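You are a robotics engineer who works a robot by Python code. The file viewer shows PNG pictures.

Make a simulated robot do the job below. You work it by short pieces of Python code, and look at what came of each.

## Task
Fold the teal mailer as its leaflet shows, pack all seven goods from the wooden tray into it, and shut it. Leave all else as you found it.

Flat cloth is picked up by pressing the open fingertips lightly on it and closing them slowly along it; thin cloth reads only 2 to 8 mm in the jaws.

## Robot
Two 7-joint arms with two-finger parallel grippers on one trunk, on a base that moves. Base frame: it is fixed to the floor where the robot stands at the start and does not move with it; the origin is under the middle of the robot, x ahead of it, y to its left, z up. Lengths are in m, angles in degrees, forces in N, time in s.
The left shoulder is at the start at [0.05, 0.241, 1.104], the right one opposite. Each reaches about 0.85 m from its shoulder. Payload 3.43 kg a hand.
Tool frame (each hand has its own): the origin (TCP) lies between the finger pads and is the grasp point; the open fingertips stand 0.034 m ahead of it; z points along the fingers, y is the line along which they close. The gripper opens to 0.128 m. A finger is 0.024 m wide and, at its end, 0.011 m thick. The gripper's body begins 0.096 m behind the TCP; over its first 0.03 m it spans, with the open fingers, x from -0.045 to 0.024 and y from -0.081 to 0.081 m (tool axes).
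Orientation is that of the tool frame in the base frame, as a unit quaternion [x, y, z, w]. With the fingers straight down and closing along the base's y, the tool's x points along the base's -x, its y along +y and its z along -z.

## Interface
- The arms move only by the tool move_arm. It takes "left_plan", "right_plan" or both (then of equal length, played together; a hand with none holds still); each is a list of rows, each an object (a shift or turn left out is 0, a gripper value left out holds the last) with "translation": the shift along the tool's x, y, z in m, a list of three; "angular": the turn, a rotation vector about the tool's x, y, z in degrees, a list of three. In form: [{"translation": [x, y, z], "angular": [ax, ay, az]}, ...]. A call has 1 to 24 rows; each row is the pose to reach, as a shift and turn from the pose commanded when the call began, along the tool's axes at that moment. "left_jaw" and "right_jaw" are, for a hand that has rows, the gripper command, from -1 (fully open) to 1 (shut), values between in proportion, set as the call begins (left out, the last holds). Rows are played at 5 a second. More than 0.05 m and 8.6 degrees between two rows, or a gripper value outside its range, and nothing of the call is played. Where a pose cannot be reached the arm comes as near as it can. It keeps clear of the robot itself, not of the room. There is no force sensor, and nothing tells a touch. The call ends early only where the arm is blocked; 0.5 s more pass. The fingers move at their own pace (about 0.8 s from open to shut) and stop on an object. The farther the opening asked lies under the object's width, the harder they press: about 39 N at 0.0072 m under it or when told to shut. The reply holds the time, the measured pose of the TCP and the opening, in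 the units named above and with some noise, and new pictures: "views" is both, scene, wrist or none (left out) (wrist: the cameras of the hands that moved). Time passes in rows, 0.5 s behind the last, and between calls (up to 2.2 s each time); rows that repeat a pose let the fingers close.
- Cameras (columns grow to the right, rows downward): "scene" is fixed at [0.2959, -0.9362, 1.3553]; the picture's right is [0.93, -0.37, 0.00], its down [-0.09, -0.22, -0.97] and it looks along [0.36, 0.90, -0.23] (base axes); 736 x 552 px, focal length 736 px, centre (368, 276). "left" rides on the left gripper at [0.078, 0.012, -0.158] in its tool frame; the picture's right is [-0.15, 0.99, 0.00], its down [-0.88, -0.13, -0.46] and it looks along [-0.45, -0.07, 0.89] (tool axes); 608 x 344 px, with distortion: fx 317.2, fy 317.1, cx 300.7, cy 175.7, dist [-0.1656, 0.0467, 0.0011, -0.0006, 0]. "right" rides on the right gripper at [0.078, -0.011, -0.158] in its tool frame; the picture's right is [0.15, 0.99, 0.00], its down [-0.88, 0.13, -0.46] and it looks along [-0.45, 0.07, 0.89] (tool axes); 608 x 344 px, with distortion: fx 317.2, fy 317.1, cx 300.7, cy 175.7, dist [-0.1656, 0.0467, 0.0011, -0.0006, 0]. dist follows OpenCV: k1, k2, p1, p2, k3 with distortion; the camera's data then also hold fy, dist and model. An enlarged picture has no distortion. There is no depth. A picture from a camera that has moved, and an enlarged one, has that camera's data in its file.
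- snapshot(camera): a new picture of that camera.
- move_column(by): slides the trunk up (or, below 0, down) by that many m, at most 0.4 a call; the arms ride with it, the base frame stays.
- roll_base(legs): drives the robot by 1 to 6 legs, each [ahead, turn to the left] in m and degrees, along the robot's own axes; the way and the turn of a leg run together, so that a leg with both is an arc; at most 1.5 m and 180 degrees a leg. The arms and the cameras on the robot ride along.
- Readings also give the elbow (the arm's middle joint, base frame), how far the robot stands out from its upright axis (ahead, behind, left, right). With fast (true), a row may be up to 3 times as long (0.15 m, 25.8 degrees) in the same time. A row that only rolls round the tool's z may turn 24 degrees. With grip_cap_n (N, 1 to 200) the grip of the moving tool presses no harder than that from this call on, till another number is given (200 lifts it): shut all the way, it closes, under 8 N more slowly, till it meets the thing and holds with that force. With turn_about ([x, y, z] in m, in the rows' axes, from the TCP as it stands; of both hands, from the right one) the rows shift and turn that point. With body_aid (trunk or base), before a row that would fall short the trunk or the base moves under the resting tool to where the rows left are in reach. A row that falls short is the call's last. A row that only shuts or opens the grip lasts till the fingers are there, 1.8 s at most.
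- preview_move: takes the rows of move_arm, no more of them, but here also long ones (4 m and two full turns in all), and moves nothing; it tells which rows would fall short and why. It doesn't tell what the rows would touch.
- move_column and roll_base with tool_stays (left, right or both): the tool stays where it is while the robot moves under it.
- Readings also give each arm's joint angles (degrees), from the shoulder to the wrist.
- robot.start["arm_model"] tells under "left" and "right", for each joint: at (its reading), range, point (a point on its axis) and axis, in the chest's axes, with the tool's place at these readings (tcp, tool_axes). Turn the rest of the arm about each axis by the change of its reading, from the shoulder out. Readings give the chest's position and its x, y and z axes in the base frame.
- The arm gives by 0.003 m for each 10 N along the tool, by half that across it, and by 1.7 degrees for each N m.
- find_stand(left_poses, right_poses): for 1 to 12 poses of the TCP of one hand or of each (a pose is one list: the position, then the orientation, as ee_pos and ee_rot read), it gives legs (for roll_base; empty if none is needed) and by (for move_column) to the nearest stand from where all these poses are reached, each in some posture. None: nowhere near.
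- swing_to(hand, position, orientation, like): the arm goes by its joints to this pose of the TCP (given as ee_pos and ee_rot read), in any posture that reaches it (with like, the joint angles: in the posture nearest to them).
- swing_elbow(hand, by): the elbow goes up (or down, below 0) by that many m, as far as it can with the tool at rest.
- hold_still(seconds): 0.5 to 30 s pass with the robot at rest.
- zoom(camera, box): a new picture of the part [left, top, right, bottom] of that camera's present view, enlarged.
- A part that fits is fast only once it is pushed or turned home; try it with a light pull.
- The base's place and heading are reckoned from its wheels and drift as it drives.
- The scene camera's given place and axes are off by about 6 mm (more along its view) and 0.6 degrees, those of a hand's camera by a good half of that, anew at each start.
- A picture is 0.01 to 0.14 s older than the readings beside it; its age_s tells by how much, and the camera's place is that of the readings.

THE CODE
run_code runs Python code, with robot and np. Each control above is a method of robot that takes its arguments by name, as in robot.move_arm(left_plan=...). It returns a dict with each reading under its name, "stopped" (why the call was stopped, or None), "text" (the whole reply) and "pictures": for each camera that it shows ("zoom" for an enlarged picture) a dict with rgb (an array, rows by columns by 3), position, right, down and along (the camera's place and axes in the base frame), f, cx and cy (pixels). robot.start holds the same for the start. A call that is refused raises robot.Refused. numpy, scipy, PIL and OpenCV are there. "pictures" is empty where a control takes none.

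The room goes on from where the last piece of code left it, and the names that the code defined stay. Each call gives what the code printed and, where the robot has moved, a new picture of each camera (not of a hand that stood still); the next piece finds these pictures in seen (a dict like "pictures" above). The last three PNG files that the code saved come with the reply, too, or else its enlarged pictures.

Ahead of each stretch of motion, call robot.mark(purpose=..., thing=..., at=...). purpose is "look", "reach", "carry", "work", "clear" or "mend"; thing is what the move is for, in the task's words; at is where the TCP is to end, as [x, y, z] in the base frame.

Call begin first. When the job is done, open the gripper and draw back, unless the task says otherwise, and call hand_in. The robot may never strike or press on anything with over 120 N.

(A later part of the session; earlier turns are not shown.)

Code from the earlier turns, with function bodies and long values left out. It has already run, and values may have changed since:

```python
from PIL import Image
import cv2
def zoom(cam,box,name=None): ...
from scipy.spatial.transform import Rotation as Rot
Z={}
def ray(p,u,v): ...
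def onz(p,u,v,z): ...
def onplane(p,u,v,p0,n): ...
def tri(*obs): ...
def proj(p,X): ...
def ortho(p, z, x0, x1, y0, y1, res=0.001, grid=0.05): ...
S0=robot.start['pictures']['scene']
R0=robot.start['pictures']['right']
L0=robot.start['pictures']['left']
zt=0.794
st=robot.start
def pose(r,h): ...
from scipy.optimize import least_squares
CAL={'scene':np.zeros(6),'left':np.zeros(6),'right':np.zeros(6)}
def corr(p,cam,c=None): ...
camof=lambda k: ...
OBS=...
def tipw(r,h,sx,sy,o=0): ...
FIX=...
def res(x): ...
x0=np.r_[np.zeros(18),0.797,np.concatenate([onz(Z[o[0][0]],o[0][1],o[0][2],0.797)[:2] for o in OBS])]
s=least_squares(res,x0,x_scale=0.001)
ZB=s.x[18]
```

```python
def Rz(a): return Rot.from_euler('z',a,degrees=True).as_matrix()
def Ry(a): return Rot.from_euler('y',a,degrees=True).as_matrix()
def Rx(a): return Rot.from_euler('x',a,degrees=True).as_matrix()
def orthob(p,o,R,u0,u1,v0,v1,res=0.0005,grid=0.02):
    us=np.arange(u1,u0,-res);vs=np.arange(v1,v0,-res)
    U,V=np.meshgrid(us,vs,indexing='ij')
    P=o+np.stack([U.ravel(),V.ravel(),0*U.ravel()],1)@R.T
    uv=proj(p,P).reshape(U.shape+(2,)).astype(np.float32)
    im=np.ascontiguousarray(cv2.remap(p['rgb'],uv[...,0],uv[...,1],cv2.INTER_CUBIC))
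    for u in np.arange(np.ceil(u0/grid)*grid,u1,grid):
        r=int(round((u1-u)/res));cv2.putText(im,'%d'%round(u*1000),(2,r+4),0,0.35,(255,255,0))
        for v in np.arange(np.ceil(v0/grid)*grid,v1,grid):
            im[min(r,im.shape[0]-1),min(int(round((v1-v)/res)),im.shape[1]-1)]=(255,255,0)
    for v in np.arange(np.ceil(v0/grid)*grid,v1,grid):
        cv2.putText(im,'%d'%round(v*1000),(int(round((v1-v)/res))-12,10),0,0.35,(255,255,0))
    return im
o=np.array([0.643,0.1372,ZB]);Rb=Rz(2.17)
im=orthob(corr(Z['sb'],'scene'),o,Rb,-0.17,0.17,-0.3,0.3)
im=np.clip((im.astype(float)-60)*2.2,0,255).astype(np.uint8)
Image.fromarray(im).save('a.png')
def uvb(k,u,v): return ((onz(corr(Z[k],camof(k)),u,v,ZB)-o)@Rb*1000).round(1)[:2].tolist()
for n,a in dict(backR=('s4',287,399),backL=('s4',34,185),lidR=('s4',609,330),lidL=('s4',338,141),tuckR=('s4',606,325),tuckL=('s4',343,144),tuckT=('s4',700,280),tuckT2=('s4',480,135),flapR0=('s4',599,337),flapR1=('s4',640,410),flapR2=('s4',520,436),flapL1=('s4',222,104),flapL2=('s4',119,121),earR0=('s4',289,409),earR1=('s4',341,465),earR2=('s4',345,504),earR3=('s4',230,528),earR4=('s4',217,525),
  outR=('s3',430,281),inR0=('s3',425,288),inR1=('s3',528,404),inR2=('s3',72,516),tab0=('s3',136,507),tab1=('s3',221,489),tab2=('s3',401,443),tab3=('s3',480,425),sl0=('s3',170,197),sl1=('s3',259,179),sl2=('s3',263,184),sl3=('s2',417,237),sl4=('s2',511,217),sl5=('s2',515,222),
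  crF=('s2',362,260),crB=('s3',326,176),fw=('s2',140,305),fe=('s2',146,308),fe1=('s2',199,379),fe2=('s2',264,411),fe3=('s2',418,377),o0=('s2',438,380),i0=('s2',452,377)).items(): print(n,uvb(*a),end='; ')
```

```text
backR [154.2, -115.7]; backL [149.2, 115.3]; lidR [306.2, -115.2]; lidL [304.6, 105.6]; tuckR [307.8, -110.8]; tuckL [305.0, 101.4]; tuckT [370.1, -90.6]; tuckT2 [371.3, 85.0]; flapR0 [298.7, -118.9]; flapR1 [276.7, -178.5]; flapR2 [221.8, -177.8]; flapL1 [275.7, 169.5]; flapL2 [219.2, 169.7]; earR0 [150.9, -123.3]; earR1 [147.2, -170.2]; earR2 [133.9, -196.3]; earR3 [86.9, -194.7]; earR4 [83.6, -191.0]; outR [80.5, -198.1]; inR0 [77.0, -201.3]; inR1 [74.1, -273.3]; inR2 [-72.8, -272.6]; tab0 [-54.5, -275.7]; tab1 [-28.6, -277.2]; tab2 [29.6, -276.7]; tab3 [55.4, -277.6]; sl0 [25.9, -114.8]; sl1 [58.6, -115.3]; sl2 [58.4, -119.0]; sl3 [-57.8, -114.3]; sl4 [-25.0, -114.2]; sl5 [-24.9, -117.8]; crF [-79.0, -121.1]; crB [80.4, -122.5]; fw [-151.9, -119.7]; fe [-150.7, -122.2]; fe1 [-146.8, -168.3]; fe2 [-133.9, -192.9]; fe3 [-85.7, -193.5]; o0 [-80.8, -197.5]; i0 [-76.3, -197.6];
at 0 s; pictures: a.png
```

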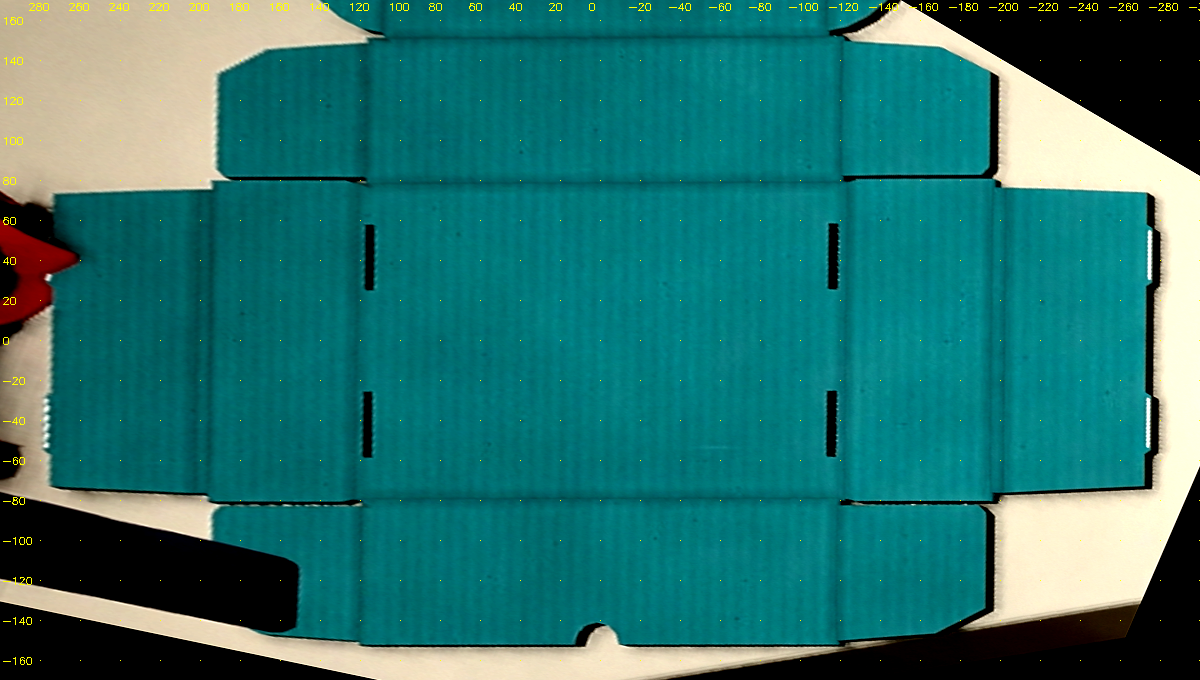

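```python
lib=r'''
import numpy as np, cv2
from scipy.spatial.transform import Rotation as Rot, Slerp
from scipy.optimize import least_squares
AM=robot.start['arm_model']
def fk(h,q,chest=None,links=False):
    m=AM[h];R=np.eye(3);t=np.zeros(3);pts=[];axs=[]
    for i in range(7):
        a=np.array(m['axis'][i]);a=a/np.linalg.norm(a);p=np.array(m['point'][i])
        pts.append(R@p+t);axs.append(R@a)
        th=np.radians(q[i]-m['at'][i]);K=np.array([[0,-a[2],a[1]],[a[2],0,-a[0]],[-a[1],a[0],0]])
        Ri=np.eye(3)+np.sin(th)*K+(1-np.cos(th))*K@K
        t=R@(p-Ri@p)+t;R=R@Ri
    P=R@np.array(m['tcp'])+t;RR=R@np.array(m['tool_axes']).T
    pts=np.array(pts);axs=np.array(axs)
    if chest is not None:
        c,Rc=chest;P=c+Rc@P;RR=Rc@RR;pts=c+pts@Rc.T;axs=axs@Rc.T
    return (P,RR,pts,axs) if links else (P,RR)
def rv(R):
    return Rot.from_matrix(R).as_rotvec()
def ik(h,P,R,q0,chest,it=80,center=0.3):
    rg=np.array(AM[h]['range']);q=np.clip(np.array(q0,float),rg[:,0],rg[:,1]);mid=rg.mean(1);half=(rg[:,1]-rg[:,0])/2
    for k in range(it):
        p,r,pts,axs=fk(h,q,chest,True)
        e=np.r_[P-p,0.3*rv(R@r.T)]
        J=np.vstack([np.cross(axs,p-pts).T,0.3*axs.T])
        x=(q-mid)/half
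        g=-center*x**5*(1 if k<it*0.6 else 0)
        W=np.ones(7)
        for _ in range(3):
            Jw=J*W;Ji=Jw.T@np.linalg.inv(Jw@Jw.T+1e-5*np.eye(6))
            dq=W*(Ji@e+(np.eye(7)-Ji@Jw)@g*0.3)
            bad=((q>=rg[:,1]-1e-6)&(dq>0))|((q<=rg[:,0]+1e-6)&(dq<0))
            if not bad.any():break
            W[bad]=0
        n=np.abs(dq).max()
        if n>0.2:dq*=0.2/n
        q=np.clip(q+np.degrees(dq),rg[:,0],rg[:,1])
        if k>it*0.6 and np.linalg.norm(e)<1e-4:break
    p,r=fk(h,q,chest)
    return q,np.linalg.norm(P-p),np.degrees(np.linalg.norm(rv(R@r.T))),np.minimum(q-rg[:,0],rg[:,1]-q).min()
def chest_of(r): return np.array(r['chest position']),np.array(r['chest axes']).T
def frame(zdir,ydir):
    z=np.array(zdir,float);z/=np.linalg.norm(z);y=np.array(ydir,float);y=y-z*(y@z);y/=np.linalg.norm(y)
    return np.stack([np.cross(y,z),y,z],1)
# ---- box model (mm in the flat frame; z=0 is the inside face) ----
def mir(P): return [(u,-v) for u,v in P]
ear=[(83,119.5),(83,190),(86.5,193.5),(134,193.5),(147,169),(150.5,119.5)]
flap=[(153,110),(155,120),(162,133),(175,147),(195,161),(221,174),(276,174),(299,113),(299,110)]
inner=[(-76.5,203),(-73.5,272.5),(-56,272.5),(-54.5,276.5),(-29,276.5),(-27.5,272.5),(27.5,272.5),(29,276.5),(54.5,276.5),(56,272.5),(73.5,272.5),(76.5,203)]
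PAN={'base':(None,None,None,[(-79.5,-123.5),(79.5,-123.5),(79.5,123.5),(-79.5,123.5)]),
'F':('base',(-79.5,0),(0,1),[(-79.5,-119.5),(-152,-119.5),(-152,-11),(-144,-8),(-141,0),(-144,8),(-152,11),(-152,119.5),(-79.5,119.5)]),
'B':('base',(79.5,0),(0,-1),[(79.5,-119.5),(152,-119.5),(152,119.5),(79.5,119.5)]),
'lid':('B',(152,0),(0,-1),[(152,-110),(305.5,-110),(305.5,110),(152,110)]),
'tuck':('lid',(305.5,0),(0,-1),[(305.5,-106),(352,-106),(365,-101),(371,-88),(371,88),(365,101),(352,106),(305.5,106)])}
for s_,n in ((1,'L'),(-1,'R')):
    f=(lambda P:P) if s_>0 else mir
    PAN['eF'+n]=('F',(0,119.5*s_),(s_,0),f([(-u,v) for u,v in ear]))
    PAN['eB'+n]=('B',(0,119.5*s_),(s_,0),f(ear))
    PAN['fl'+n]=('lid',(0,110*s_),(s_,0),f(flap))
    PAN['o'+n]=('base',(0,123.5*s_),(s_,0),f([(-80.5,123.5),(-80.5,196),(80.5,196),(80.5,123.5)]))
    PAN['s'+n]=('o'+n,(0,196*s_),(s_,0),f([(-76.5,196),(-76.5,203),(76.5,203),(76.5,196)]))
    PAN['i'+n]=('s'+n,(0,203*s_),(s_,0),f(inner))
HZ=-0.0015
def boxT(B):
    T={}
    for n,(par,p,a,poly) in PAN.items():
        if par is None: T[n]=(B.get('R',Rz(B['yaw'])),np.array([B['x'],B['y'],B['z']]));continue
        R,t=T[par];Ri=Rot.from_rotvec(np.radians(B.get(n,0))*np.array([a[0],a[1],0.])).as_matrix();pp=np.array([p[0]/1e3,p[1]/1e3,HZ])
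        T[n]=(R@Ri,R@(pp-Ri@pp)+t)
    return T
def bpt(B,n,u,v,w=0,T=None):
    R,t=(T or boxT(B))[n];return R@np.array([u,v,w])/1e3+t
def polys(B,w=0):
    T=boxT(B);return {n:np.array([(u,v,w) for u,v in PAN[n][3]])/1e3@T[n][0].T+T[n][1] for n in PAN}
def drawpoly(im,p,P,col,closed=True,sc=1):
    Q=np.vstack([P,P[:1]]) if closed else P
    for a,b in zip(Q[:-1],Q[1:]):
        S=a+np.linspace(0,1,8)[:,None]*(b-a)
        d=(S-p['position'])@p['along'];lat=np.linalg.norm(S-p['position'],axis=1)
        S=S[(d>0.02)&(d>0.45*lat)]
        if len(S)<2: continue
        uv=(proj(p,S)+0.5)*sc-0.5
        cv2.polylines(im,[np.round(uv*16).astype(np.int32)],False,col,1,cv2.LINE_AA,4)
def overlay(p,B,name=None,sc=1,gain=1.0,only=None,w=0):
    im=np.ascontiguousarray(np.clip(cv2.resize(p['rgb'],None,fx=sc,fy=sc,interpolation=cv2.INTER_CUBIC)*gain,0,255).astype(np.uint8))
    for n,P in polys(B,w).items():
        if only is None or n in only: drawpoly(im,p,P,(255,60,200),sc=sc)
    if name: Image.fromarray(im).save(name)
    return im
'''
open('lib.py','w').write(lib);exec(lib)
B=dict(x=0.643,y=0.1372,z=ZB,yaw=2.17)
overlay(corr(Z['sall'],'scene'),B,'a.png',sc=1.5)
ch=chest_of(st)
for h in ['left','right']: print(fk(h,st[h+'_joint angles'],ch)[0],st[h+'_ee_pos'])
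L0c=corr(L0,'left');R0c=corr(R0,'right')
print('wheel',onz(L0c,100,10,0.08),onz(L0c,100,10,0.0),'top of views',onz(R0c,300,0,0),onz(R0c,300,0,0.3),onz(L0c,200,0,0),onz(L0c,200,0,0.3))
zoom('left',[30,0,200,80],'b.png');
```

```text
[0.3748 0.2786 0.9744] [0.3728, 0.2782, 0.9739]
[ 0.4394 -0.0501  1.0203] [0.438, -0.0492, 1.0197]
wheel [ 0.1407 -0.3352  0.08  ] [ 0.1289 -0.3827  0.    ] top of views [ 0.2877 -0.0685  0.    ] [ 0.3052 -0.0664  0.3   ] [ 0.1746 -0.026   0.    ] [0.2066 0.0573 0.3   ]
at 0 s; pictures: a.png, b.png
```

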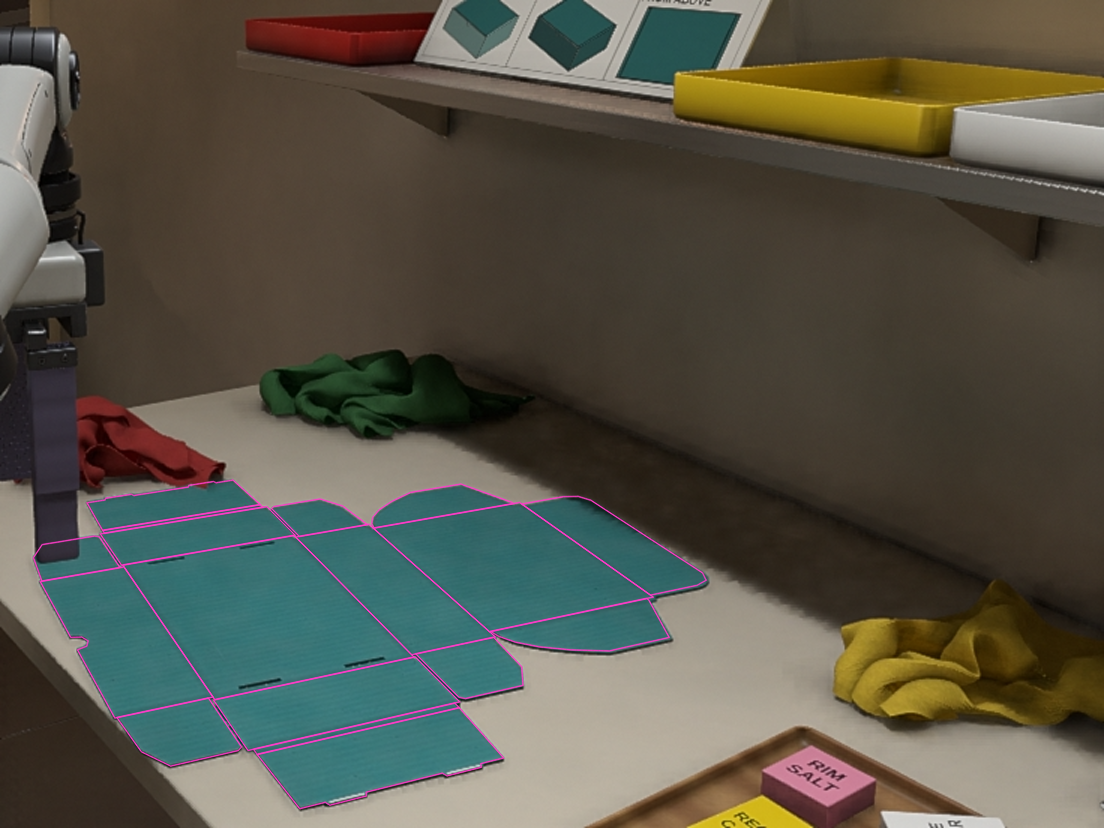

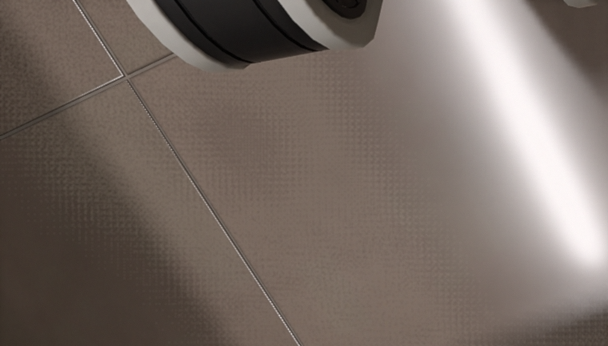

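```python
ZT=ZB-0.003
E=[onz(corr(Z['rf'],'right'),90,159,ZT),onz(corr(Z['rf'],'right'),600,140,ZT),onz(corr(Z['lf'],'left'),100,252,ZT),onz(corr(Z['lf'],'left'),600,82,ZT),onz(corr(Z['s2'],'scene'),0,168,ZT),onz(corr(Z['s2'],'scene'),358,550,ZT),onz(corr(Z['s1'],'scene'),0,376,ZT),onz(corr(Z['fg'],'scene'),82,381,ZT)]
E=np.array(E);print(E)
k=np.polyfit(E[:,1],E[:,0],1);TY=np.degrees(np.arctan(-k[0]));nT=Rz(TY)[:,0];tT=Rz(TY)[:,1];NE=(E@nT).mean();print(TY,NE,E@nT-NE)
S0c=corr(S0,'scene')
for d in (0.95,1.0,1.05): print(d,onplane(S0c,315,175,nT*d,nT),onplane(S0c,735,236,nT*d,nT))
print(onplane(S0c,688,277,nT*1.24,nT),onplane(S0c,414,216,nT*1.24,nT),onplane(S0c,705,254,nT*1.24,nT))
lib2=r'''
CMD={}
LAST={'r':robot.start}
def sync(r,hs=('left','right')):
    for h in hs: CMD[h]=pose(r,h)
def seg(a,b,n):
    (p0,R0),(p1,R1)=a,b;w=rv(R1@R0.T)
    return [(p0+(p1-p0)*s,Rot.from_rotvec(w*s).as_matrix()@R0) for s in np.arange(1,n+1)/n]
def nrows(a,b,step=0.04,ang=8.0):
    return max(1,int(np.ceil(max(np.linalg.norm(b[0]-a[0])/step,np.degrees(np.linalg.norm(rv(b[1]@a[1].T)))/ang)-1e-6)))
def lin(start,wps,step=0.04,ang=8.0):
    out=[];a=start
    for w in wps:
        b=w[:2];n=max(w[2],nrows(a,b,0.049,8.5)) if len(w)>2 else nrows(a,b,step,ang)
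        out+=seg(a,b,n);a=b
    return out
def flow(start,wps,step=0.04,ang=8.0,n=None,rnd=0.35):
    # one flowing path: the corners of the polyline are rounded, rows evenly spaced
    pts=[start]+[w[:2] for w in wps]
    def at(a,b,s): return (a[0]+(b[0]-a[0])*s,Rot.from_rotvec(rv(b[1]@a[1].T)*s).as_matrix()@a[1])
    D=[pts[0]]
    for i in range(1,len(pts)-1):
        a=at(pts[i],pts[i-1],rnd);b=at(pts[i],pts[i+1],rnd)
        D+=seg(D[-1],a,10)
        for s in np.arange(1,11)/10: D.append(at(at(a,pts[i],s),at(pts[i],b,s),s))
    D+=seg(D[-1],pts[-1],10)
    c=np.r_[0,np.cumsum([max(np.linalg.norm(b[0]-a[0])/step,np.degrees(np.linalg.norm(rv(b[1]@a[1].T)))/ang,1e-9) for a,b in zip(D[:-1],D[1:])])]
    N=max(int(np.ceil(c[-1])),n or 1);out=[]
    for s in np.arange(1,N+1)/N*c[-1]:
        i=min(np.searchsorted(c,s-1e-12),len(c)-1);i=max(i,1)
        out.append(at(D[i-1],D[i],(s-c[i-1])/(c[i]-c[i-1])))
    return out
def rows(h,P,base=None):
    p0,R0=base or CMD[h]
    return [{'translation':(R0.T@(p-p0)).tolist(),'angular':np.degrees(rv(R0.T@R)).tolist()} for p,R in P]
def jawv(w): return float(np.clip(1-2*w/0.128,-1,1))
def pad(L,R):
    n=max(len(L or []),len(R or []))
    return (L+[L[-1]]*(n-len(L)) if L else None),(R+[R[-1]]*(n-len(R)) if R else None),n
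def report(r):
    LAST['r']=r
    for h in ('left','right'):
        p,R=pose(r,h)
        print(h,'pos',p,'err mm',((p-CMD[h][0])*1e3).round(1),'deg',np.degrees(rv(R@CMD[h][1].T)).round(1),'w',r[h+'_grip_width'],'q',r[h+'_joint angles'])
    print('t',r['time_s'],'stopped',r['stopped'],'chest',r['chest position'])
def play(L=None,R=None,lw=None,rw=None,views='none',**kw):
    L,R,n=pad(L,R);k=int(np.ceil(n/24));m=int(np.ceil(n/k))
    for i in range(0,n,m):
        a=dict(kw)
        if L: a['left_plan']=rows('left',L[i:i+m])
        if R: a['right_plan']=rows('right',R[i:i+m])
        if L and lw is not None: a['left_jaw']=jawv(lw)
        if R and rw is not None: a['right_jaw']=jawv(rw)
        r=robot.move_arm(views=views if i+m>=n else 'none',**a)
        if L: CMD['left']=L[i:i+m][-1]
        if R: CMD['right']=R[i:i+m][-1]
        if r['stopped']:
            print('STOPPED',r['text']);break
    report(r);return r
def prev(L=None,R=None):
    L,R,n=pad(L,R);idx=np.unique(np.round(np.linspace(0,n-1,min(n,24))).astype(int));a={}
    if L: a['left_plan']=rows('left',[L[i] for i in idx])
    if R: a['right_plan']=rows('right',[R[i] for i in idx])
    t=robot.preview_move(**a)['text'];print(t);return t
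def iktest(h,P,q=None,ch=None,every=4):
    r=LAST['r'];q=r[h+'_joint angles'] if q is None else q;ch=ch or chest_of(r)
    for i,(p,R) in enumerate(P):
        q,e,a,m=ik(h,p,R,q,ch,it=30)
        if i%every==0 or i==len(P)-1 or e>0.002: print(i,q.round(0),'e %.4f a %.1f margin %.0f'%(e,a,m),'elbow',fk(h,q,ch,True)[2][3].round(2))
    return q
def tip(P,R,off=(0,0,0.034)): return (np.array(P)-R@np.array(off),R)
def snap(cam): return corr(robot.snapshot(camera=cam)['pictures'][cam],cam)
def zm(cam,box,name=None): return corr(zoom(cam,[int(b) for b in box],name),cam)
def mark(purpose,thing,at): robot.mark(purpose=purpose,thing=thing,at=[float(x) for x in at])
'''
open('lib2.py','w').write(lib2);exec(lib2)
sync(st)
print(robot.snapshot(camera='scene').keys())
```

```text
[[ 0.528  -0.1582  0.7966]
 [ 0.4727  0.129   0.7966]
 [ 0.4683  0.1532  0.7966]
 [ 0.4113  0.4256  0.7966]
 [ 0.4724  0.1221  0.7966]
 [ 0.524  -0.1332  0.7966]
 [ 0.4601  0.1879  0.7966]
 [ 0.376   0.5997  0.7966]]
11.378608594598337 0.48767689316864504 [-0.0013  0.0012  0.0017 -0.0005 -0.0005 -0.0003  0.0005 -0.0007]
0.95 [0.8199 0.7413 1.1877] [ 1.0272 -0.2889  1.2009]
1.0 [0.8508 0.8408 1.1776] [ 1.0704 -0.2503  1.1916]
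1.05 [0.8818 0.9404 1.1676] [ 1.1136 -0.2117  1.1823]
[1.263  0.0091 1.0636] [1.1052 0.7936 1.0665] [ 1.2683 -0.0172  1.1089]
dict_keys(['stopped', 'text', 'taken', 'pictures'])
at 0 s; pictures: none, as the robot has not moved
```

```python
mark('reach','teal mailer',[0.35,0.35,0.974])
r=robot.roll_base(legs=[[0.04,11.4]])
print(r['text']);sync(r);LAST['r']=r
```

```text
time_s: 1.4
left_ee_pos: [0.3512, 0.35, 0.9722]
left_ee_rot: [-0.097, 0.995, 0.0, 0.0]
left_grip_width: 0.1282
left_joint angles: [77.8, 60.1, -53.8, 119.5, 97.6, -115.2, 59.3]
left_elbow: [0.156, 0.539, 1.0806]
right_ee_pos: [0.479, 0.0406, 1.0194]
right_ee_rot: [-0.096, 0.995, 0.0, 0.0]
right_grip_width: 0.1277
right_joint angles: [105.5, 19.2, -82.4, 90.4, -75.0, 102.3, -106.2]
right_elbow: [0.4346, -0.2482, 1.1861]
trunk travel left (down, up): [-0.275, 0.126]
robot x, y, heading: [0.0392, 0.0017, 11.1]
stands out: [0.483, 0.28, 0.573, 0.385]
chest position: [0.0394, 0.0034, 1.1047]
chest axes: [[0.9812, 0.1932, -0.0002], [-0.1932, 0.9812, -0.0002], [0.0002, 0.0002, 1.0]]
at 1 s; pictures: scene, right, left
```

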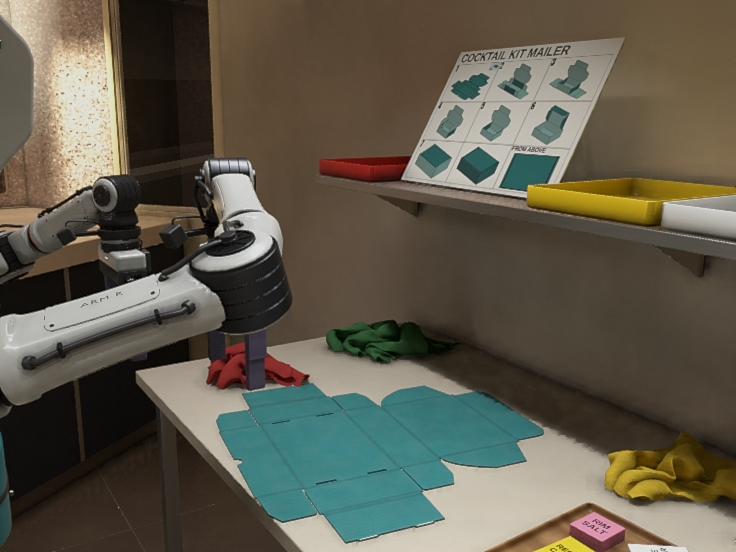

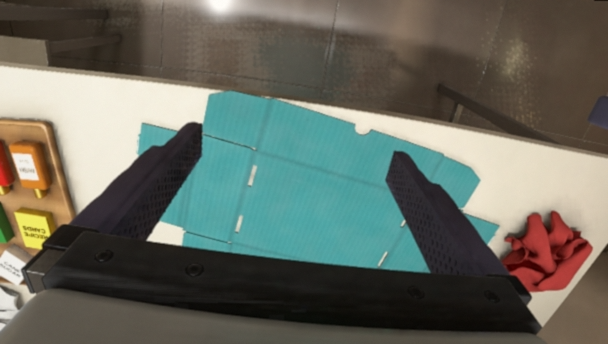

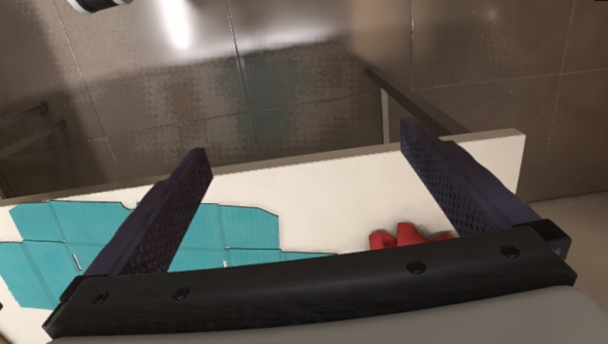

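```python
overlay(zm('right',[100,70,520,310]),B,'a.png',sc=1.5)
overlay(zm('left',[0,160,360,344]),B,'b.png',sc=1.5)
zm('scene',[80,140,320,400],'c.png')
def bw(B,u,v,z=0): return np.array([B['x'],B['y'],B['z']])+Rz(B['yaw'])@np.array([u,v,z])/1e3
def bd(B,d): return Rz(B['yaw'])@np.array(d,float)
def tilt(B,fwd=0,side=0,yaw=0):
    # default hand (fingers down, closing along v), rolled by yaw, then tipped so the fingers point forward (fwd) and to the left (side)
    return Rz(B['yaw'])@Rx(side)@Ry(-fwd)@Rz(yaw)@np.diag([-1.,1,-1])
B1=dict(B);c=nT*(NE+0.0645)+tT*(-0.012);B1.update(x=c[0],y=c[1],yaw=TY);print(B1)
RH=tilt(B,fwd=20)
off=(0.012,0,0.034)
P=flow(CMD['left'],[tip(bw(B,35,40,50),RH,off),tip(bw(B,35,40,5),RH,off)])
print(len(P));q=iktest('left',P);prev(L=P)
iktest('left',[tip(bw(B1,35,40,0),tilt(B1,fwd=20),off)],q)
```

```text
{'x': np.float64(0.5436912981894457), 'y': np.float64(0.09717558141041642), 'z': np.float64(0.7996037335717916), 'yaw': np.float64(11.378608594598337)}
11
0 [  91.   58.  -72.  116.   97. -105.   58.] e 0.0000 a 0.0 margin 10 elbow [0.17 0.53 1.11]
4 [100.  38. -93.  97.  90. -86.  55.] e 0.0000 a 0.0 margin 29 elbow [0.26 0.47 1.15]
8 [ 92.  16. -90.  67.  79. -78.  45.] e 0.0000 a 0.0 margin 37 elbow [0.33 0.37 1.11]
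10 [ 85.   8. -88.  55.  72. -72.  40.] e 0.0000 a 0.0 margin 31 elbow [0.34 0.33 1.08]
every row is in reach
0 [ 85.  17. -91.  88.  66. -81.  74.] e 0.0000 a 0.0 margin 34 elbow [0.32 0.38 1.08]
at 1 s; pictures: scene, a.png, b.png, c.png
```

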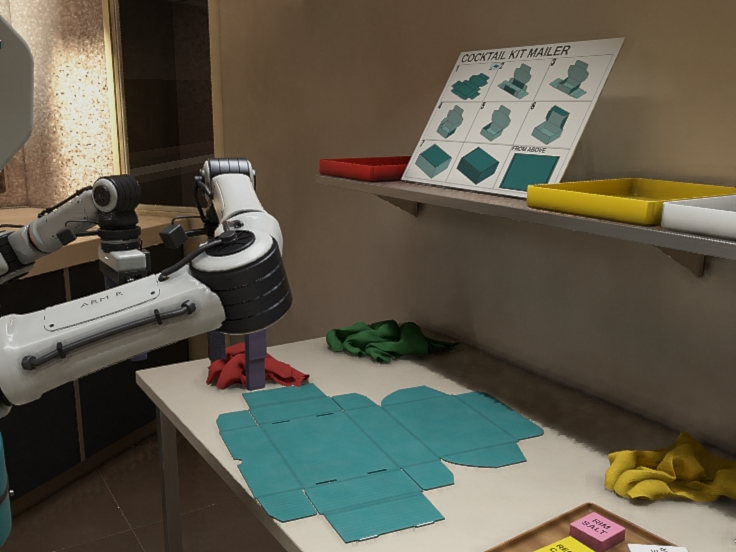

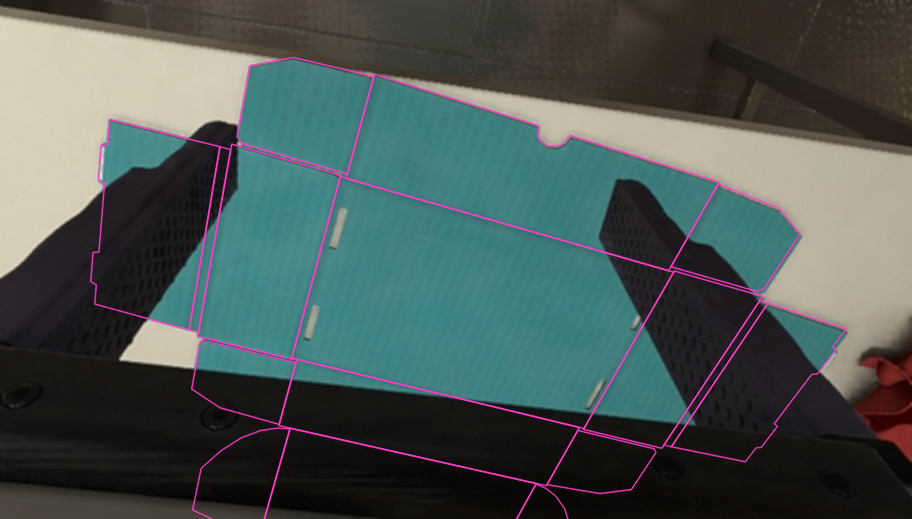

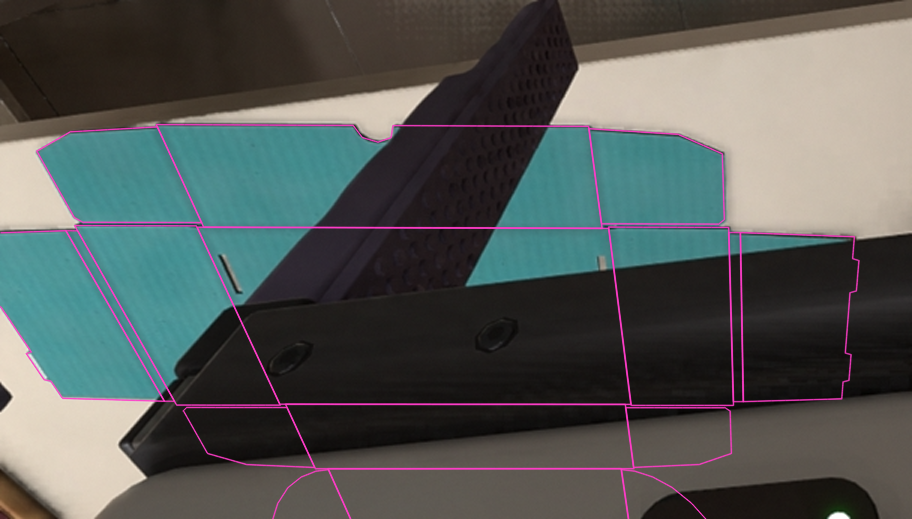

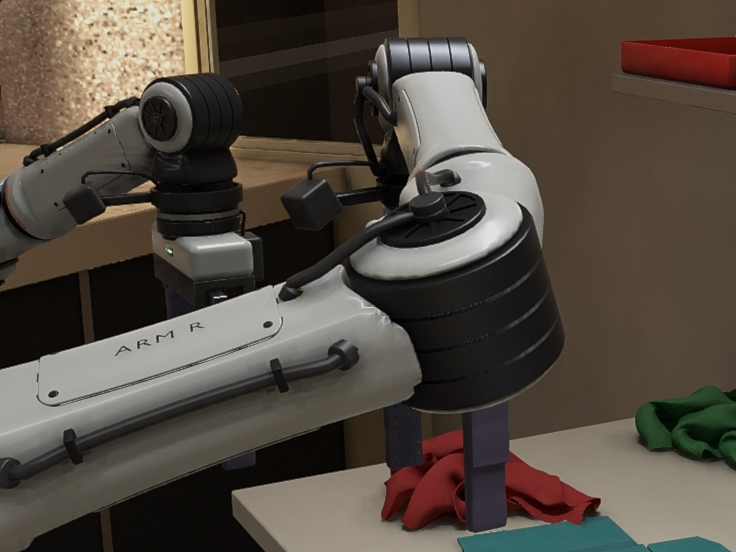

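```python
offU=(-0.012,0,0.034)
def fwarc(Bx,v,r,ph): return bw(Bx,-79.5-r*np.cos(np.radians(ph)),v,-1.5+r*np.sin(np.radians(ph)))
for fwd,side in [(45,20),(42,30),(40,40)]:
    RF=tilt(B1,fwd=fwd,side=side)
    P=flow(CMD['right'],[tip(bw(B1,-170,-100,40),RF,offU),tip(bw(B1,-150,-85,-25),RF,offU)])
    print(fwd,side,len(P));q=iktest('right',P,every=20);prev(R=P)
    iktest('right',[tip(fwarc(B1,-85,55,ph),RF,offU) for ph in (-25,30,70,115)],q,every=3)
```

```text
45 20 8
0 [109.  26. -89. 106. -77.  90. -99.] e 0.0000 a 0.0 margin 25 elbow [ 0.42 -0.29  1.2 ]
4 [ 101.   36. -105.  144. -126.   79.  -60.] e 0.0307 a 3.7 margin 0 elbow [ 0.42 -0.34  1.15]
5 [  79.   33. -105.  144. -154.   92.  -57.] e 0.0578 a 4.5 margin 0 elbow [ 0.42 -0.32  1.05]
6 [ 105.    1. -147.  144. -164.   87.   -5.] e 0.0444 a 2.8 margin 0 elbow [ 0.43 -0.16  1.17]
7 [ 103.    1. -147.  144. -164.   88.   -5.] e 0.0157 a 3.1 margin 0 elbow [ 0.43 -0.16  1.16]
right hand would fall short: row 5, 6, 7, 8 (row 5: joint 4 at its end (1 is at the shoulder); short by 0.035 m and 7.0 degrees; the last pose is in reach with the trunk moved by 0.1 m; with body_aid the robot looks for a place from which the rows are in reach)
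0 [ 106.    4. -147.  144. -164.   83.   -8.] e 0.0127 a 3.2 margin 0 elbow [ 0.43 -0.18  1.18]
1 [ 107.   18. -140.  144. -164.   78.  -22.] e 0.0307 a 1.3 margin 0 elbow [ 0.44 -0.25  1.18]
2 [  84.   41. -109.  144. -159.   81.  -58.] e 0.0201 a 1.1 margin 0 elbow [ 0.41 -0.36  1.07]
3 [  82.   46. -104.  141. -158.   76.  -65.] e 0.0000 a 0.0 margin 3 elbow [ 0.4  -0.38  1.07]
42 30 8
0 [108.  27. -88. 106. -77.  90. -99.] e 0.0000 a 0.0 margin 25 elbow [ 0.42 -0.29  1.2 ]
4 [  95.   47. -100.  144. -126.   71.  -68.] e 0.0327 a 3.8 margin 0 elbow [ 0.4  -0.39  1.12]
5 [  71.   52.  -97.  144. -152.   68.  -69.] e 0.0630 a 4.3 margin 0 elbow [ 0.37 -0.41  1.04]
6 [ -31.  -10.   -8.  144. -164.   70. -172.] e 0.0489 a 2.8 margin 0 elbow [-0.01 -0.2   0.83]
7 [ -34.   -8.   -8.  144. -164.   67. -172.] e 0.0145 a 2.3 margin 0 elbow [-0.03 -0.21  0.84]
right hand would fall short: row 5, 6, 7, 8 (row 5: joint 4 at its end (1 is at the shoulder); short by 0.035 m and 8.0 degrees; the last pose is in reach with the trunk moved by 0.05 m; with body_aid the robot looks for a place from which the rows are in reach)
0 [ -30.  -10.   -7.  144. -164.   71. -172.] e 0.0076 a 2.2 margin 0 elbow [-0.01 -0.2   0.83]
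1 [  -6.   31.  -25.  144. -164.   75. -121.] e 0.0448 a 4.1 margin 0 elbow [ 0.15 -0.38  0.83]
2 [   3.   19.  -25.  144. -164.   87. -128.] e 0.0216 a 1.1 margin 0 elbow [ 0.19 -0.31  0.81]
3 [  15.   33.  -33.  141. -159.   81. -113.] e 0.0000 a 0.0 margin 3 elbow [ 0.25 -0.37  0.85]
40 40 9
0 [ 108.   27.  -88.  104.  -76.   90. -100.] e 0.0000 a 0.0 margin 25 elbow [ 0.42 -0.29  1.19]
4 [  97.   54.  -97.  144. -117.   64.  -73.] e 0.0133 a 1.7 margin 0 elbow [ 0.38 -0.42  1.13]
5 [  82.   60.  -94.  144. -131.   58.  -75.] e 0.0402 a 4.5 margin 0 elbow [ 0.35 -0.44  1.08]
6 [  61.   69.  -95.  144. -162.   43.  -70.] e 0.0542 a 4.7 margin 0 elbow [ 0.3  -0.48  1.04]
7 [ -17.   49.  -27.  144. -164.   45. -108.] e 0.0339 a 2.7 margin 0 elbow [ 0.13 -0.45  0.9 ]
8 [ -25.   34.  -22.  144. -164.   51. -123.] e 0.0045 a 0.3 margin 0 elbow [ 0.08 -0.41  0.86]
right hand would fall short: row 5, 6, 7, 8, 9 (row 5: joint 4 at its end (1 is at the shoulder); short by 0.016 m and 4.0 degrees; the last pose is in reach with the trunk moved by 0.05 m; with body_aid the robot looks for a place from which the rows are in reach)
0 [ -21.   32.  -21.  142. -161.   55. -126.] e 0.0000 a 0.0 margin 2 elbow [ 0.09 -0.39  0.85]
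1 [  11.   57.  -47.  144. -164.   51.  -90.] e 0.0235 a 1.6 margin 0 elbow [ 0.23 -0.46  0.93]
2 [  45.   64.  -73.  144. -160.   51.  -74.] e 0.0142 a 1.0 margin 0 elbow [ 0.3  -0.47  1.  ]
3 [  43.   60.  -66.  140. -154.   52.  -80.] e 0.0000 a 0.0 margin 4 elbow [ 0.3  -0.46  0.99]
at 1 s; pictures: scene
```

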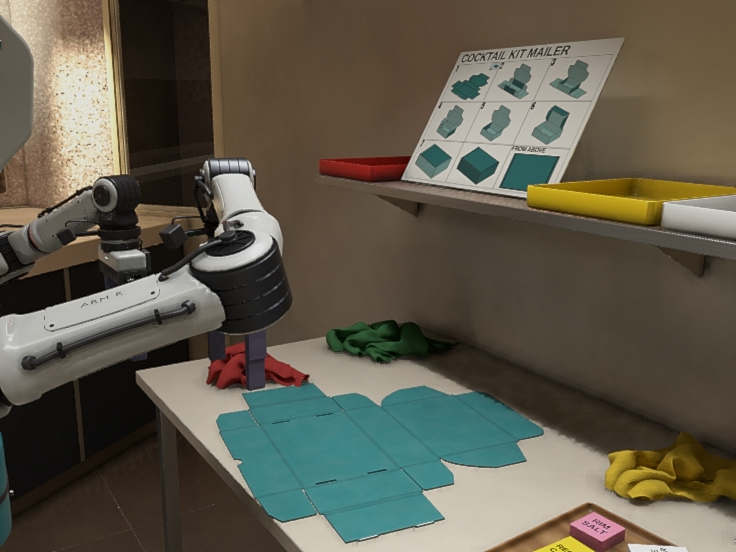

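```python
c0,Rc=chest_of(LAST['r']);dz=np.array([0,0,0.11]);ch=(c0+dz,Rc)
for fwd,side in [(45,0),(45,15),(40,10)]:
    RF=tilt(B1,fwd=fwd,side=side)
    P=flow((CMD['right'][0]+dz,CMD['right'][1]),[tip(bw(B1,-140,-100,80),tilt(B1,fwd=fwd-20,side=side),offU),tip(bw(B1,-165,-85,-25),RF,offU)])
    print(fwd,side,len(P));q=iktest('right',P,ch=ch,every=3)
    iktest('right',[tip(fwarc(B1,-85,55,ph),RF,offU) for ph in (-25,0,30,70,115)],q,ch=ch,every=2)
P=flow((CMD['left'][0]+dz,CMD['left'][1]),[tip(bw(B,35,40,50),RH,off),tip(bw(B,35,40,5),RH,off)])
q=iktest('left',P,ch=ch)
```

```text
45 0 10
0 [ 109.   23.  -91.  100.  -75.   92. -103.] e 0.0000 a 0.0 margin 23 elbow [ 0.43 -0.27  1.31]
3 [ 106.   30. -103.  125.  -97.   79.  -84.] e 0.0000 a 0.0 margin 19 elbow [ 0.43 -0.3   1.29]
6 [  90.   28. -117.  138. -136.   84.  -62.] e 0.0000 a 0.0 margin 6 elbow [ 0.44 -0.3   1.2 ]
9 [  77.    1. -147.  126. -163.   97.  -27.] e 0.0000 a 0.0 margin 0 elbow [ 0.43 -0.16  1.13]
0 [  80.    5. -145.  123. -164.   91.  -32.] e 0.0000 a 0.0 margin 0 elbow [ 0.43 -0.18  1.15]
2 [  87.    7. -140.  131. -159.   93.  -34.] e 0.0000 a 0.0 margin 5 elbow [ 0.44 -0.19  1.18]
4 [  90.   17. -132.  125. -157.   83.  -49.] e 0.0000 a 0.0 margin 7 elbow [ 0.44 -0.24  1.2 ]
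45 15 10
0 [ 108.   25.  -90.  102.  -76.   91. -102.] e 0.0000 a 0.0 margin 24 elbow [ 0.43 -0.28  1.3 ]
3 [ 101.   38.  -99.  129. -100.   74.  -86.] e 0.0000 a 0.0 margin 15 elbow [ 0.42 -0.35  1.26]
6 [  73.   47. -105.  142. -149.   75.  -73.] e 0.0000 a 0.0 margin 2 elbow [ 0.39 -0.39  1.15]
7 [  96.   31. -141.  141. -164.   71.  -40.] e 0.0293 a 4.2 margin 0 elbow [ 0.43 -0.32  1.23]
8 [  93.    6. -147.  136. -164.   81.  -17.] e 0.0151 a 4.1 margin 0 elbow [ 0.44 -0.19  1.21]
9 [  82.   -0. -147.  129. -164.   92.  -15.] e 0.0251 a 6.4 margin 0 elbow [ 0.43 -0.15  1.16]
0 [  86.    2. -147.  125. -164.   84.  -17.] e 0.0229 a 6.3 margin 0 elbow [ 0.44 -0.16  1.18]
1 [  89.    2. -147.  130. -164.   86.  -16.] e 0.0195 a 5.1 margin 0 elbow [ 0.44 -0.16  1.19]
2 [  94.    4. -147.  134. -164.   85.  -15.] e 0.0145 a 3.8 margin 0 elbow [ 0.44 -0.17  1.22]
3 [ 101.    7. -147.  134. -164.   78.  -17.] e 0.0093 a 2.6 margin 0 elbow [ 0.44 -0.19  1.26]
4 [ 103.   11. -147.  128. -164.   69.  -21.] e 0.0078 a 2.5 margin 0 elbow [ 0.44 -0.21  1.27]
40 10 10
0 [ 108.   24.  -90.  100.  -75.   92. -103.] e 0.0000 a 0.0 margin 23 elbow [ 0.43 -0.28  1.31]
3 [ 102.   36. -100.  125.  -95.   76.  -89.] e 0.0000 a 0.0 margin 19 elbow [ 0.42 -0.34  1.27]
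6 [  81.   42. -107.  139. -137.   76.  -74.] e 0.0000 a 0.0 margin 5 elbow [ 0.41 -0.37  1.17]
9 [  84.    3. -147.  130. -164.   86.  -21.] e 0.0111 a 3.0 margin 0 elbow [ 0.44 -0.17  1.17]
0 [  88.    6. -147.  126. -164.   78.  -23.] e 0.0091 a 2.7 margin 0 elbow [ 0.44 -0.19  1.19]
1 [  91.    7. -147.  131. -164.   80.  -22.] e 0.0058 a 1.6 margin 0 elbow [ 0.44 -0.19  1.2 ]
2 [  96.    8. -147.  135. -164.   78.  -22.] e 0.0010 a 0.3 margin 0 elbow [ 0.44 -0.2   1.23]
4 [  86.   31. -125.  128. -161.   72.  -55.] e 0.0000 a 0.0 margin 3 elbow [ 0.43 -0.31  1.19]
0 [  89.   59.  -72.  117.   96. -105.   58.] e 0.0000 a 0.0 margin 10 elbow [0.17 0.53 1.22]
4 [ 93.  41. -92. 101.  85. -84.  56.] e 0.0000 a 0.0 margin 31 elbow [0.25 0.48 1.23]
8 [ 82.  20. -90.  73.  72. -74.  48.] e 0.0000 a 0.0 margin 41 elbow [0.32 0.39 1.17]
11 [ 72.   4. -85.  45.  63. -63.  36.] e 0.0000 a 0.0 margin 27 elbow [0.33 0.31 1.12]
at 1 s; pictures: none, as the robot has not moved
```

```python
def fwpath(Bx,v,al,phmax):
    # tip (upper edge) path in the (u,z) plane: the wall's edge rides on the finger, then the tip pushes its outside
    out=[];ca,sa=np.cos(np.radians(al)),np.sin(np.radians(al))
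    for th,s in [(0,30),(8,28),(16,26),(25,24),(35,22)]:
        e=np.array([-79.5-72.5*np.cos(np.radians(th)),-2.5+72.5*np.sin(np.radians(th))]);t=e+s*np.array([sa,-ca]);out.append(t)
    for ph in np.linspace(45,phmax,7): out.append(np.array([-79.5-55*np.cos(np.radians(ph)),-1.5+55*np.sin(np.radians(ph))]))
    return [bw(Bx,u,v,z) for u,z in out],np.array(out)
print(fwpath(B1,-80,28,112)[1].round(0).tolist())
for dzz in (0,0.06):
  dz=np.array([0,0,dzz]);ch=(c0+dz,Rc)
  for fwd,side in [(28,0),(25,8)]:
    RF=tilt(B1,fwd=fwd,side=side)
    P=flow((CMD['right'][0]+dz,CMD['right'][1]),[tip(bw(B1,-150,-90,80),tilt(B1,fwd=fwd-20,side=side),offU),tip(bw(B1,-150,-80,-29),RF,offU)])
    print(dzz,fwd,side,len(P));q=iktest('right',P,ch=ch,every=4)
    iktest('right',[tip(p,RF,offU) for p in fwpath(B1,-80,fwd,112)[0]],q,ch=ch,every=4)
```

```text
[[-138.0, -29.0], [-138.0, -17.0], [-137.0, -5.0], [-134.0, 7.0], [-129.0, 20.0], [-118.0, 37.0], [-110.0, 44.0], [-101.0, 49.0], [-90.0, 52.0], [-80.0, 53.0], [-69.0, 53.0], [-59.0, 49.0]]
0 28 0 7
0 [ 110.   24.  -91.  101.  -73.   93. -102.] e 0.0000 a 0.0 margin 22 elbow [ 0.43 -0.28  1.2 ]
4 [ 105.   30. -106.  134. -101.   79.  -75.] e 0.0000 a 0.0 margin 10 elbow [ 0.43 -0.31  1.17]
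6 [  93.   22. -118.  138. -133.   85.  -56.] e 0.0000 a 0.0 margin 6 elbow [ 0.44 -0.26  1.11]
0 [  93.   23. -117.  136. -133.   84.  -59.] e 0.0000 a 0.0 margin 8 elbow [ 0.44 -0.27  1.11]
4 [ 100.   25. -112.  138. -123.   83.  -63.] e 0.0000 a 0.0 margin 6 elbow [ 0.44 -0.28  1.15]
8 [ 104.   29. -108.  132. -116.   81.  -72.] e 0.0000 a 0.0 margin 12 elbow [ 0.43 -0.3   1.17]
11 [ 102.   29. -107.  127. -116.   79.  -78.] e 0.0000 a 0.0 margin 17 elbow [ 0.43 -0.3   1.16]
0 25 8 7
0 [ 109.   25.  -90.  101.  -73.   93. -103.] e 0.0000 a 0.0 margin 22 elbow [ 0.43 -0.28  1.2 ]
4 [  99.   40. -100.  135. -101.   75.  -83.] e 0.0000 a 0.0 margin 9 elbow [ 0.41 -0.36  1.14]
6 [  84.   35. -110.  140. -138.   81.  -65.] e 0.0000 a 0.0 margin 4 elbow [ 0.42 -0.33  1.07]
0 [  84.   36. -109.  139. -137.   80.  -68.] e 0.0000 a 0.0 margin 5 elbow [ 0.42 -0.34  1.07]
4 [  91.   37. -103.  140. -126.   81.  -71.] e 0.0000 a 0.0 margin 4 elbow [ 0.42 -0.34  1.1 ]
8 [  97.   38. -100.  134. -117.   78.  -79.] e 0.0000 a 0.0 margin 10 elbow [ 0.42 -0.35  1.13]
11 [  96.   38. -100.  128. -116.   75.  -84.] e 0.0000 a 0.0 margin 16 elbow [ 0.42 -0.35  1.13]
0.06 28 0 8
0 [ 109.   23.  -91.  100.  -73.   93. -103.] e 0.0000 a 0.0 margin 22 elbow [ 0.43 -0.27  1.26]
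4 [ 101.   31. -105.  128.  -98.   78.  -82.] e 0.0000 a 0.0 margin 16 elbow [ 0.43 -0.31  1.21]
7 [  81.   23. -121.  132. -145.   85.  -58.] e 0.0000 a 0.0 margin 12 elbow [ 0.44 -0.27  1.11]
0 [  81.   24. -120.  130. -145.   84.  -60.] e 0.0000 a 0.0 margin 14 elbow [ 0.44 -0.27  1.11]
4 [  88.   25. -115.  134. -136.   85.  -63.] e 0.0000 a 0.0 margin 10 elbow [ 0.44 -0.28  1.15]
8 [  94.   28. -111.  130. -128.   81.  -70.] e 0.0000 a 0.0 margin 14 elbow [ 0.44 -0.29  1.18]
11 [  92.   29. -110.  124. -127.   79.  -77.] e 0.0000 a 0.0 margin 20 elbow [ 0.44 -0.3   1.17]
0.06 25 8 8
0 [ 108.   24.  -90.  100.  -73.   92. -104.] e 0.0000 a 0.0 margin 23 elbow [ 0.43 -0.28  1.25]
4 [  96.   39. -101.  129.  -98.   74.  -89.] e 0.0000 a 0.0 margin 15 elbow [ 0.42 -0.35  1.19]
7 [  72.   36. -112.  134. -150.   79.  -68.] e 0.0000 a 0.0 margin 10 elbow [ 0.41 -0.34  1.08]
0 [  71.   36. -110.  133. -149.   78.  -71.] e 0.0000 a 0.0 margin 11 elbow [ 0.41 -0.34  1.07]
4 [  78.   37. -105.  136. -139.   81.  -73.] e 0.0000 a 0.0 margin 8 elbow [ 0.42 -0.34  1.1 ]
8 [  85.   38. -102.  132. -129.   77.  -78.] e 0.0000 a 0.0 margin 12 elbow [ 0.42 -0.35  1.14]
11 [  85.   38. -101.  126. -128.   74.  -83.] e 0.0000 a 0.0 margin 18 elbow [ 0.42 -0.34  1.14]
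at 1 s; pictures: none, as the robot has not moved
```

```python
RF=tilt(B1,fwd=28)
PR=flow(CMD['right'],[tip(bw(B1,-150,-85,70),tilt(B1,fwd=12),offU),tip(bw(B1,-156,-80,-29),RF,offU)],n=11)
PL=flow(CMD['left'],[tip(bw(B,35,40,50),RH,off),tip(bw(B,35,40,5),RH,off)])
prev(PL,PR)
mark('reach','teal mailer',PL[-1][0])
r=play(PL,PR,lw=0.128,rw=0.0)
```

```text
every row is in reach
left pos [0.6757 0.1784 0.8428] err mm [-0.4 -0.1  2.1] deg [ 0.1 -0.  -0.1] w 0.1282 q [81.8, 8.2, -81.2, 55.5, 66.5, -76.0, 38.7]
right pos [ 0.3815 -0.0184  0.7954] err mm [ 1.  -1.1  0.4] deg [0.1 0.1 0. ] w 0.0001 q [85.7, 25.3, -111.4, 139.6, -135.3, 91.4, -60.7]
t 4.0 stopped None chest [0.0396, 0.0045, 1.1012]
at 4 s; pictures: scene, right, left
```

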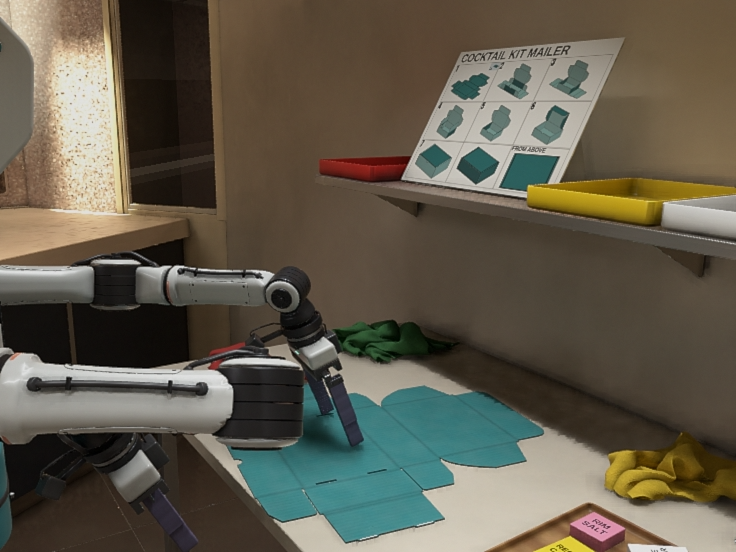

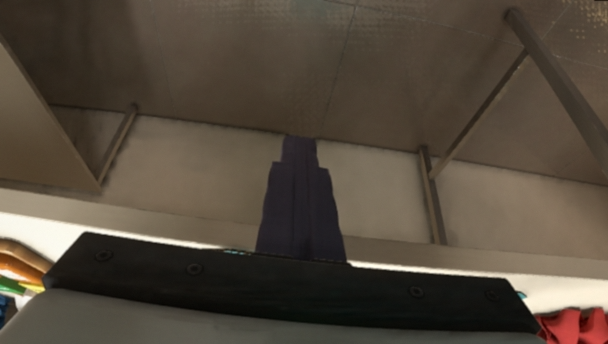

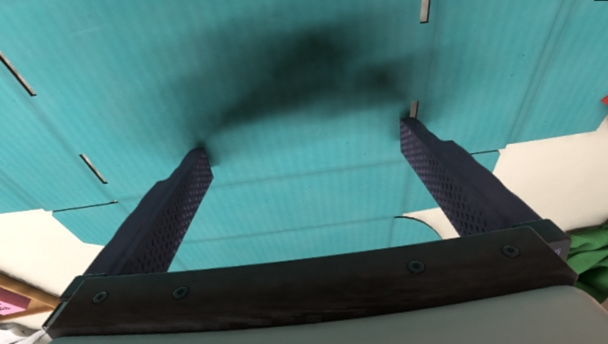

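```python
CMD['left']=(CMD['left'][0]+np.array([0,0,0.0017]),CMD['left'][1])
PL=lin(CMD['left'],[tip(bw(B,35,40,-4),RH,off)+(2,)])
mark('work','teal mailer',PL[-1][0])
r=play(PL)
p=zm('left',[0,0,608,344]);overlay(p,B,'a.png',sc=1.5);
```

```text
left pos [0.6771 0.1775 0.8396] err mm [ 1.  -1.   7.9] deg [-0.  -0.2 -0.1] w 0.1278 q [81.2, 8.1, -81.2, 55.4, 66.0, -75.2, 38.9]
right pos [ 0.3809 -0.0186  0.7952] err mm [ 0.4 -1.3  0.2] deg [0.1 0.1 0. ] w 0.0001 q [85.8, 25.4, -111.4, 139.5, -135.1, 91.3, -60.9]
t 4.6 stopped None chest [0.0385, 0.0043, 1.101]
at 5 s; pictures: scene, left, a.png
```

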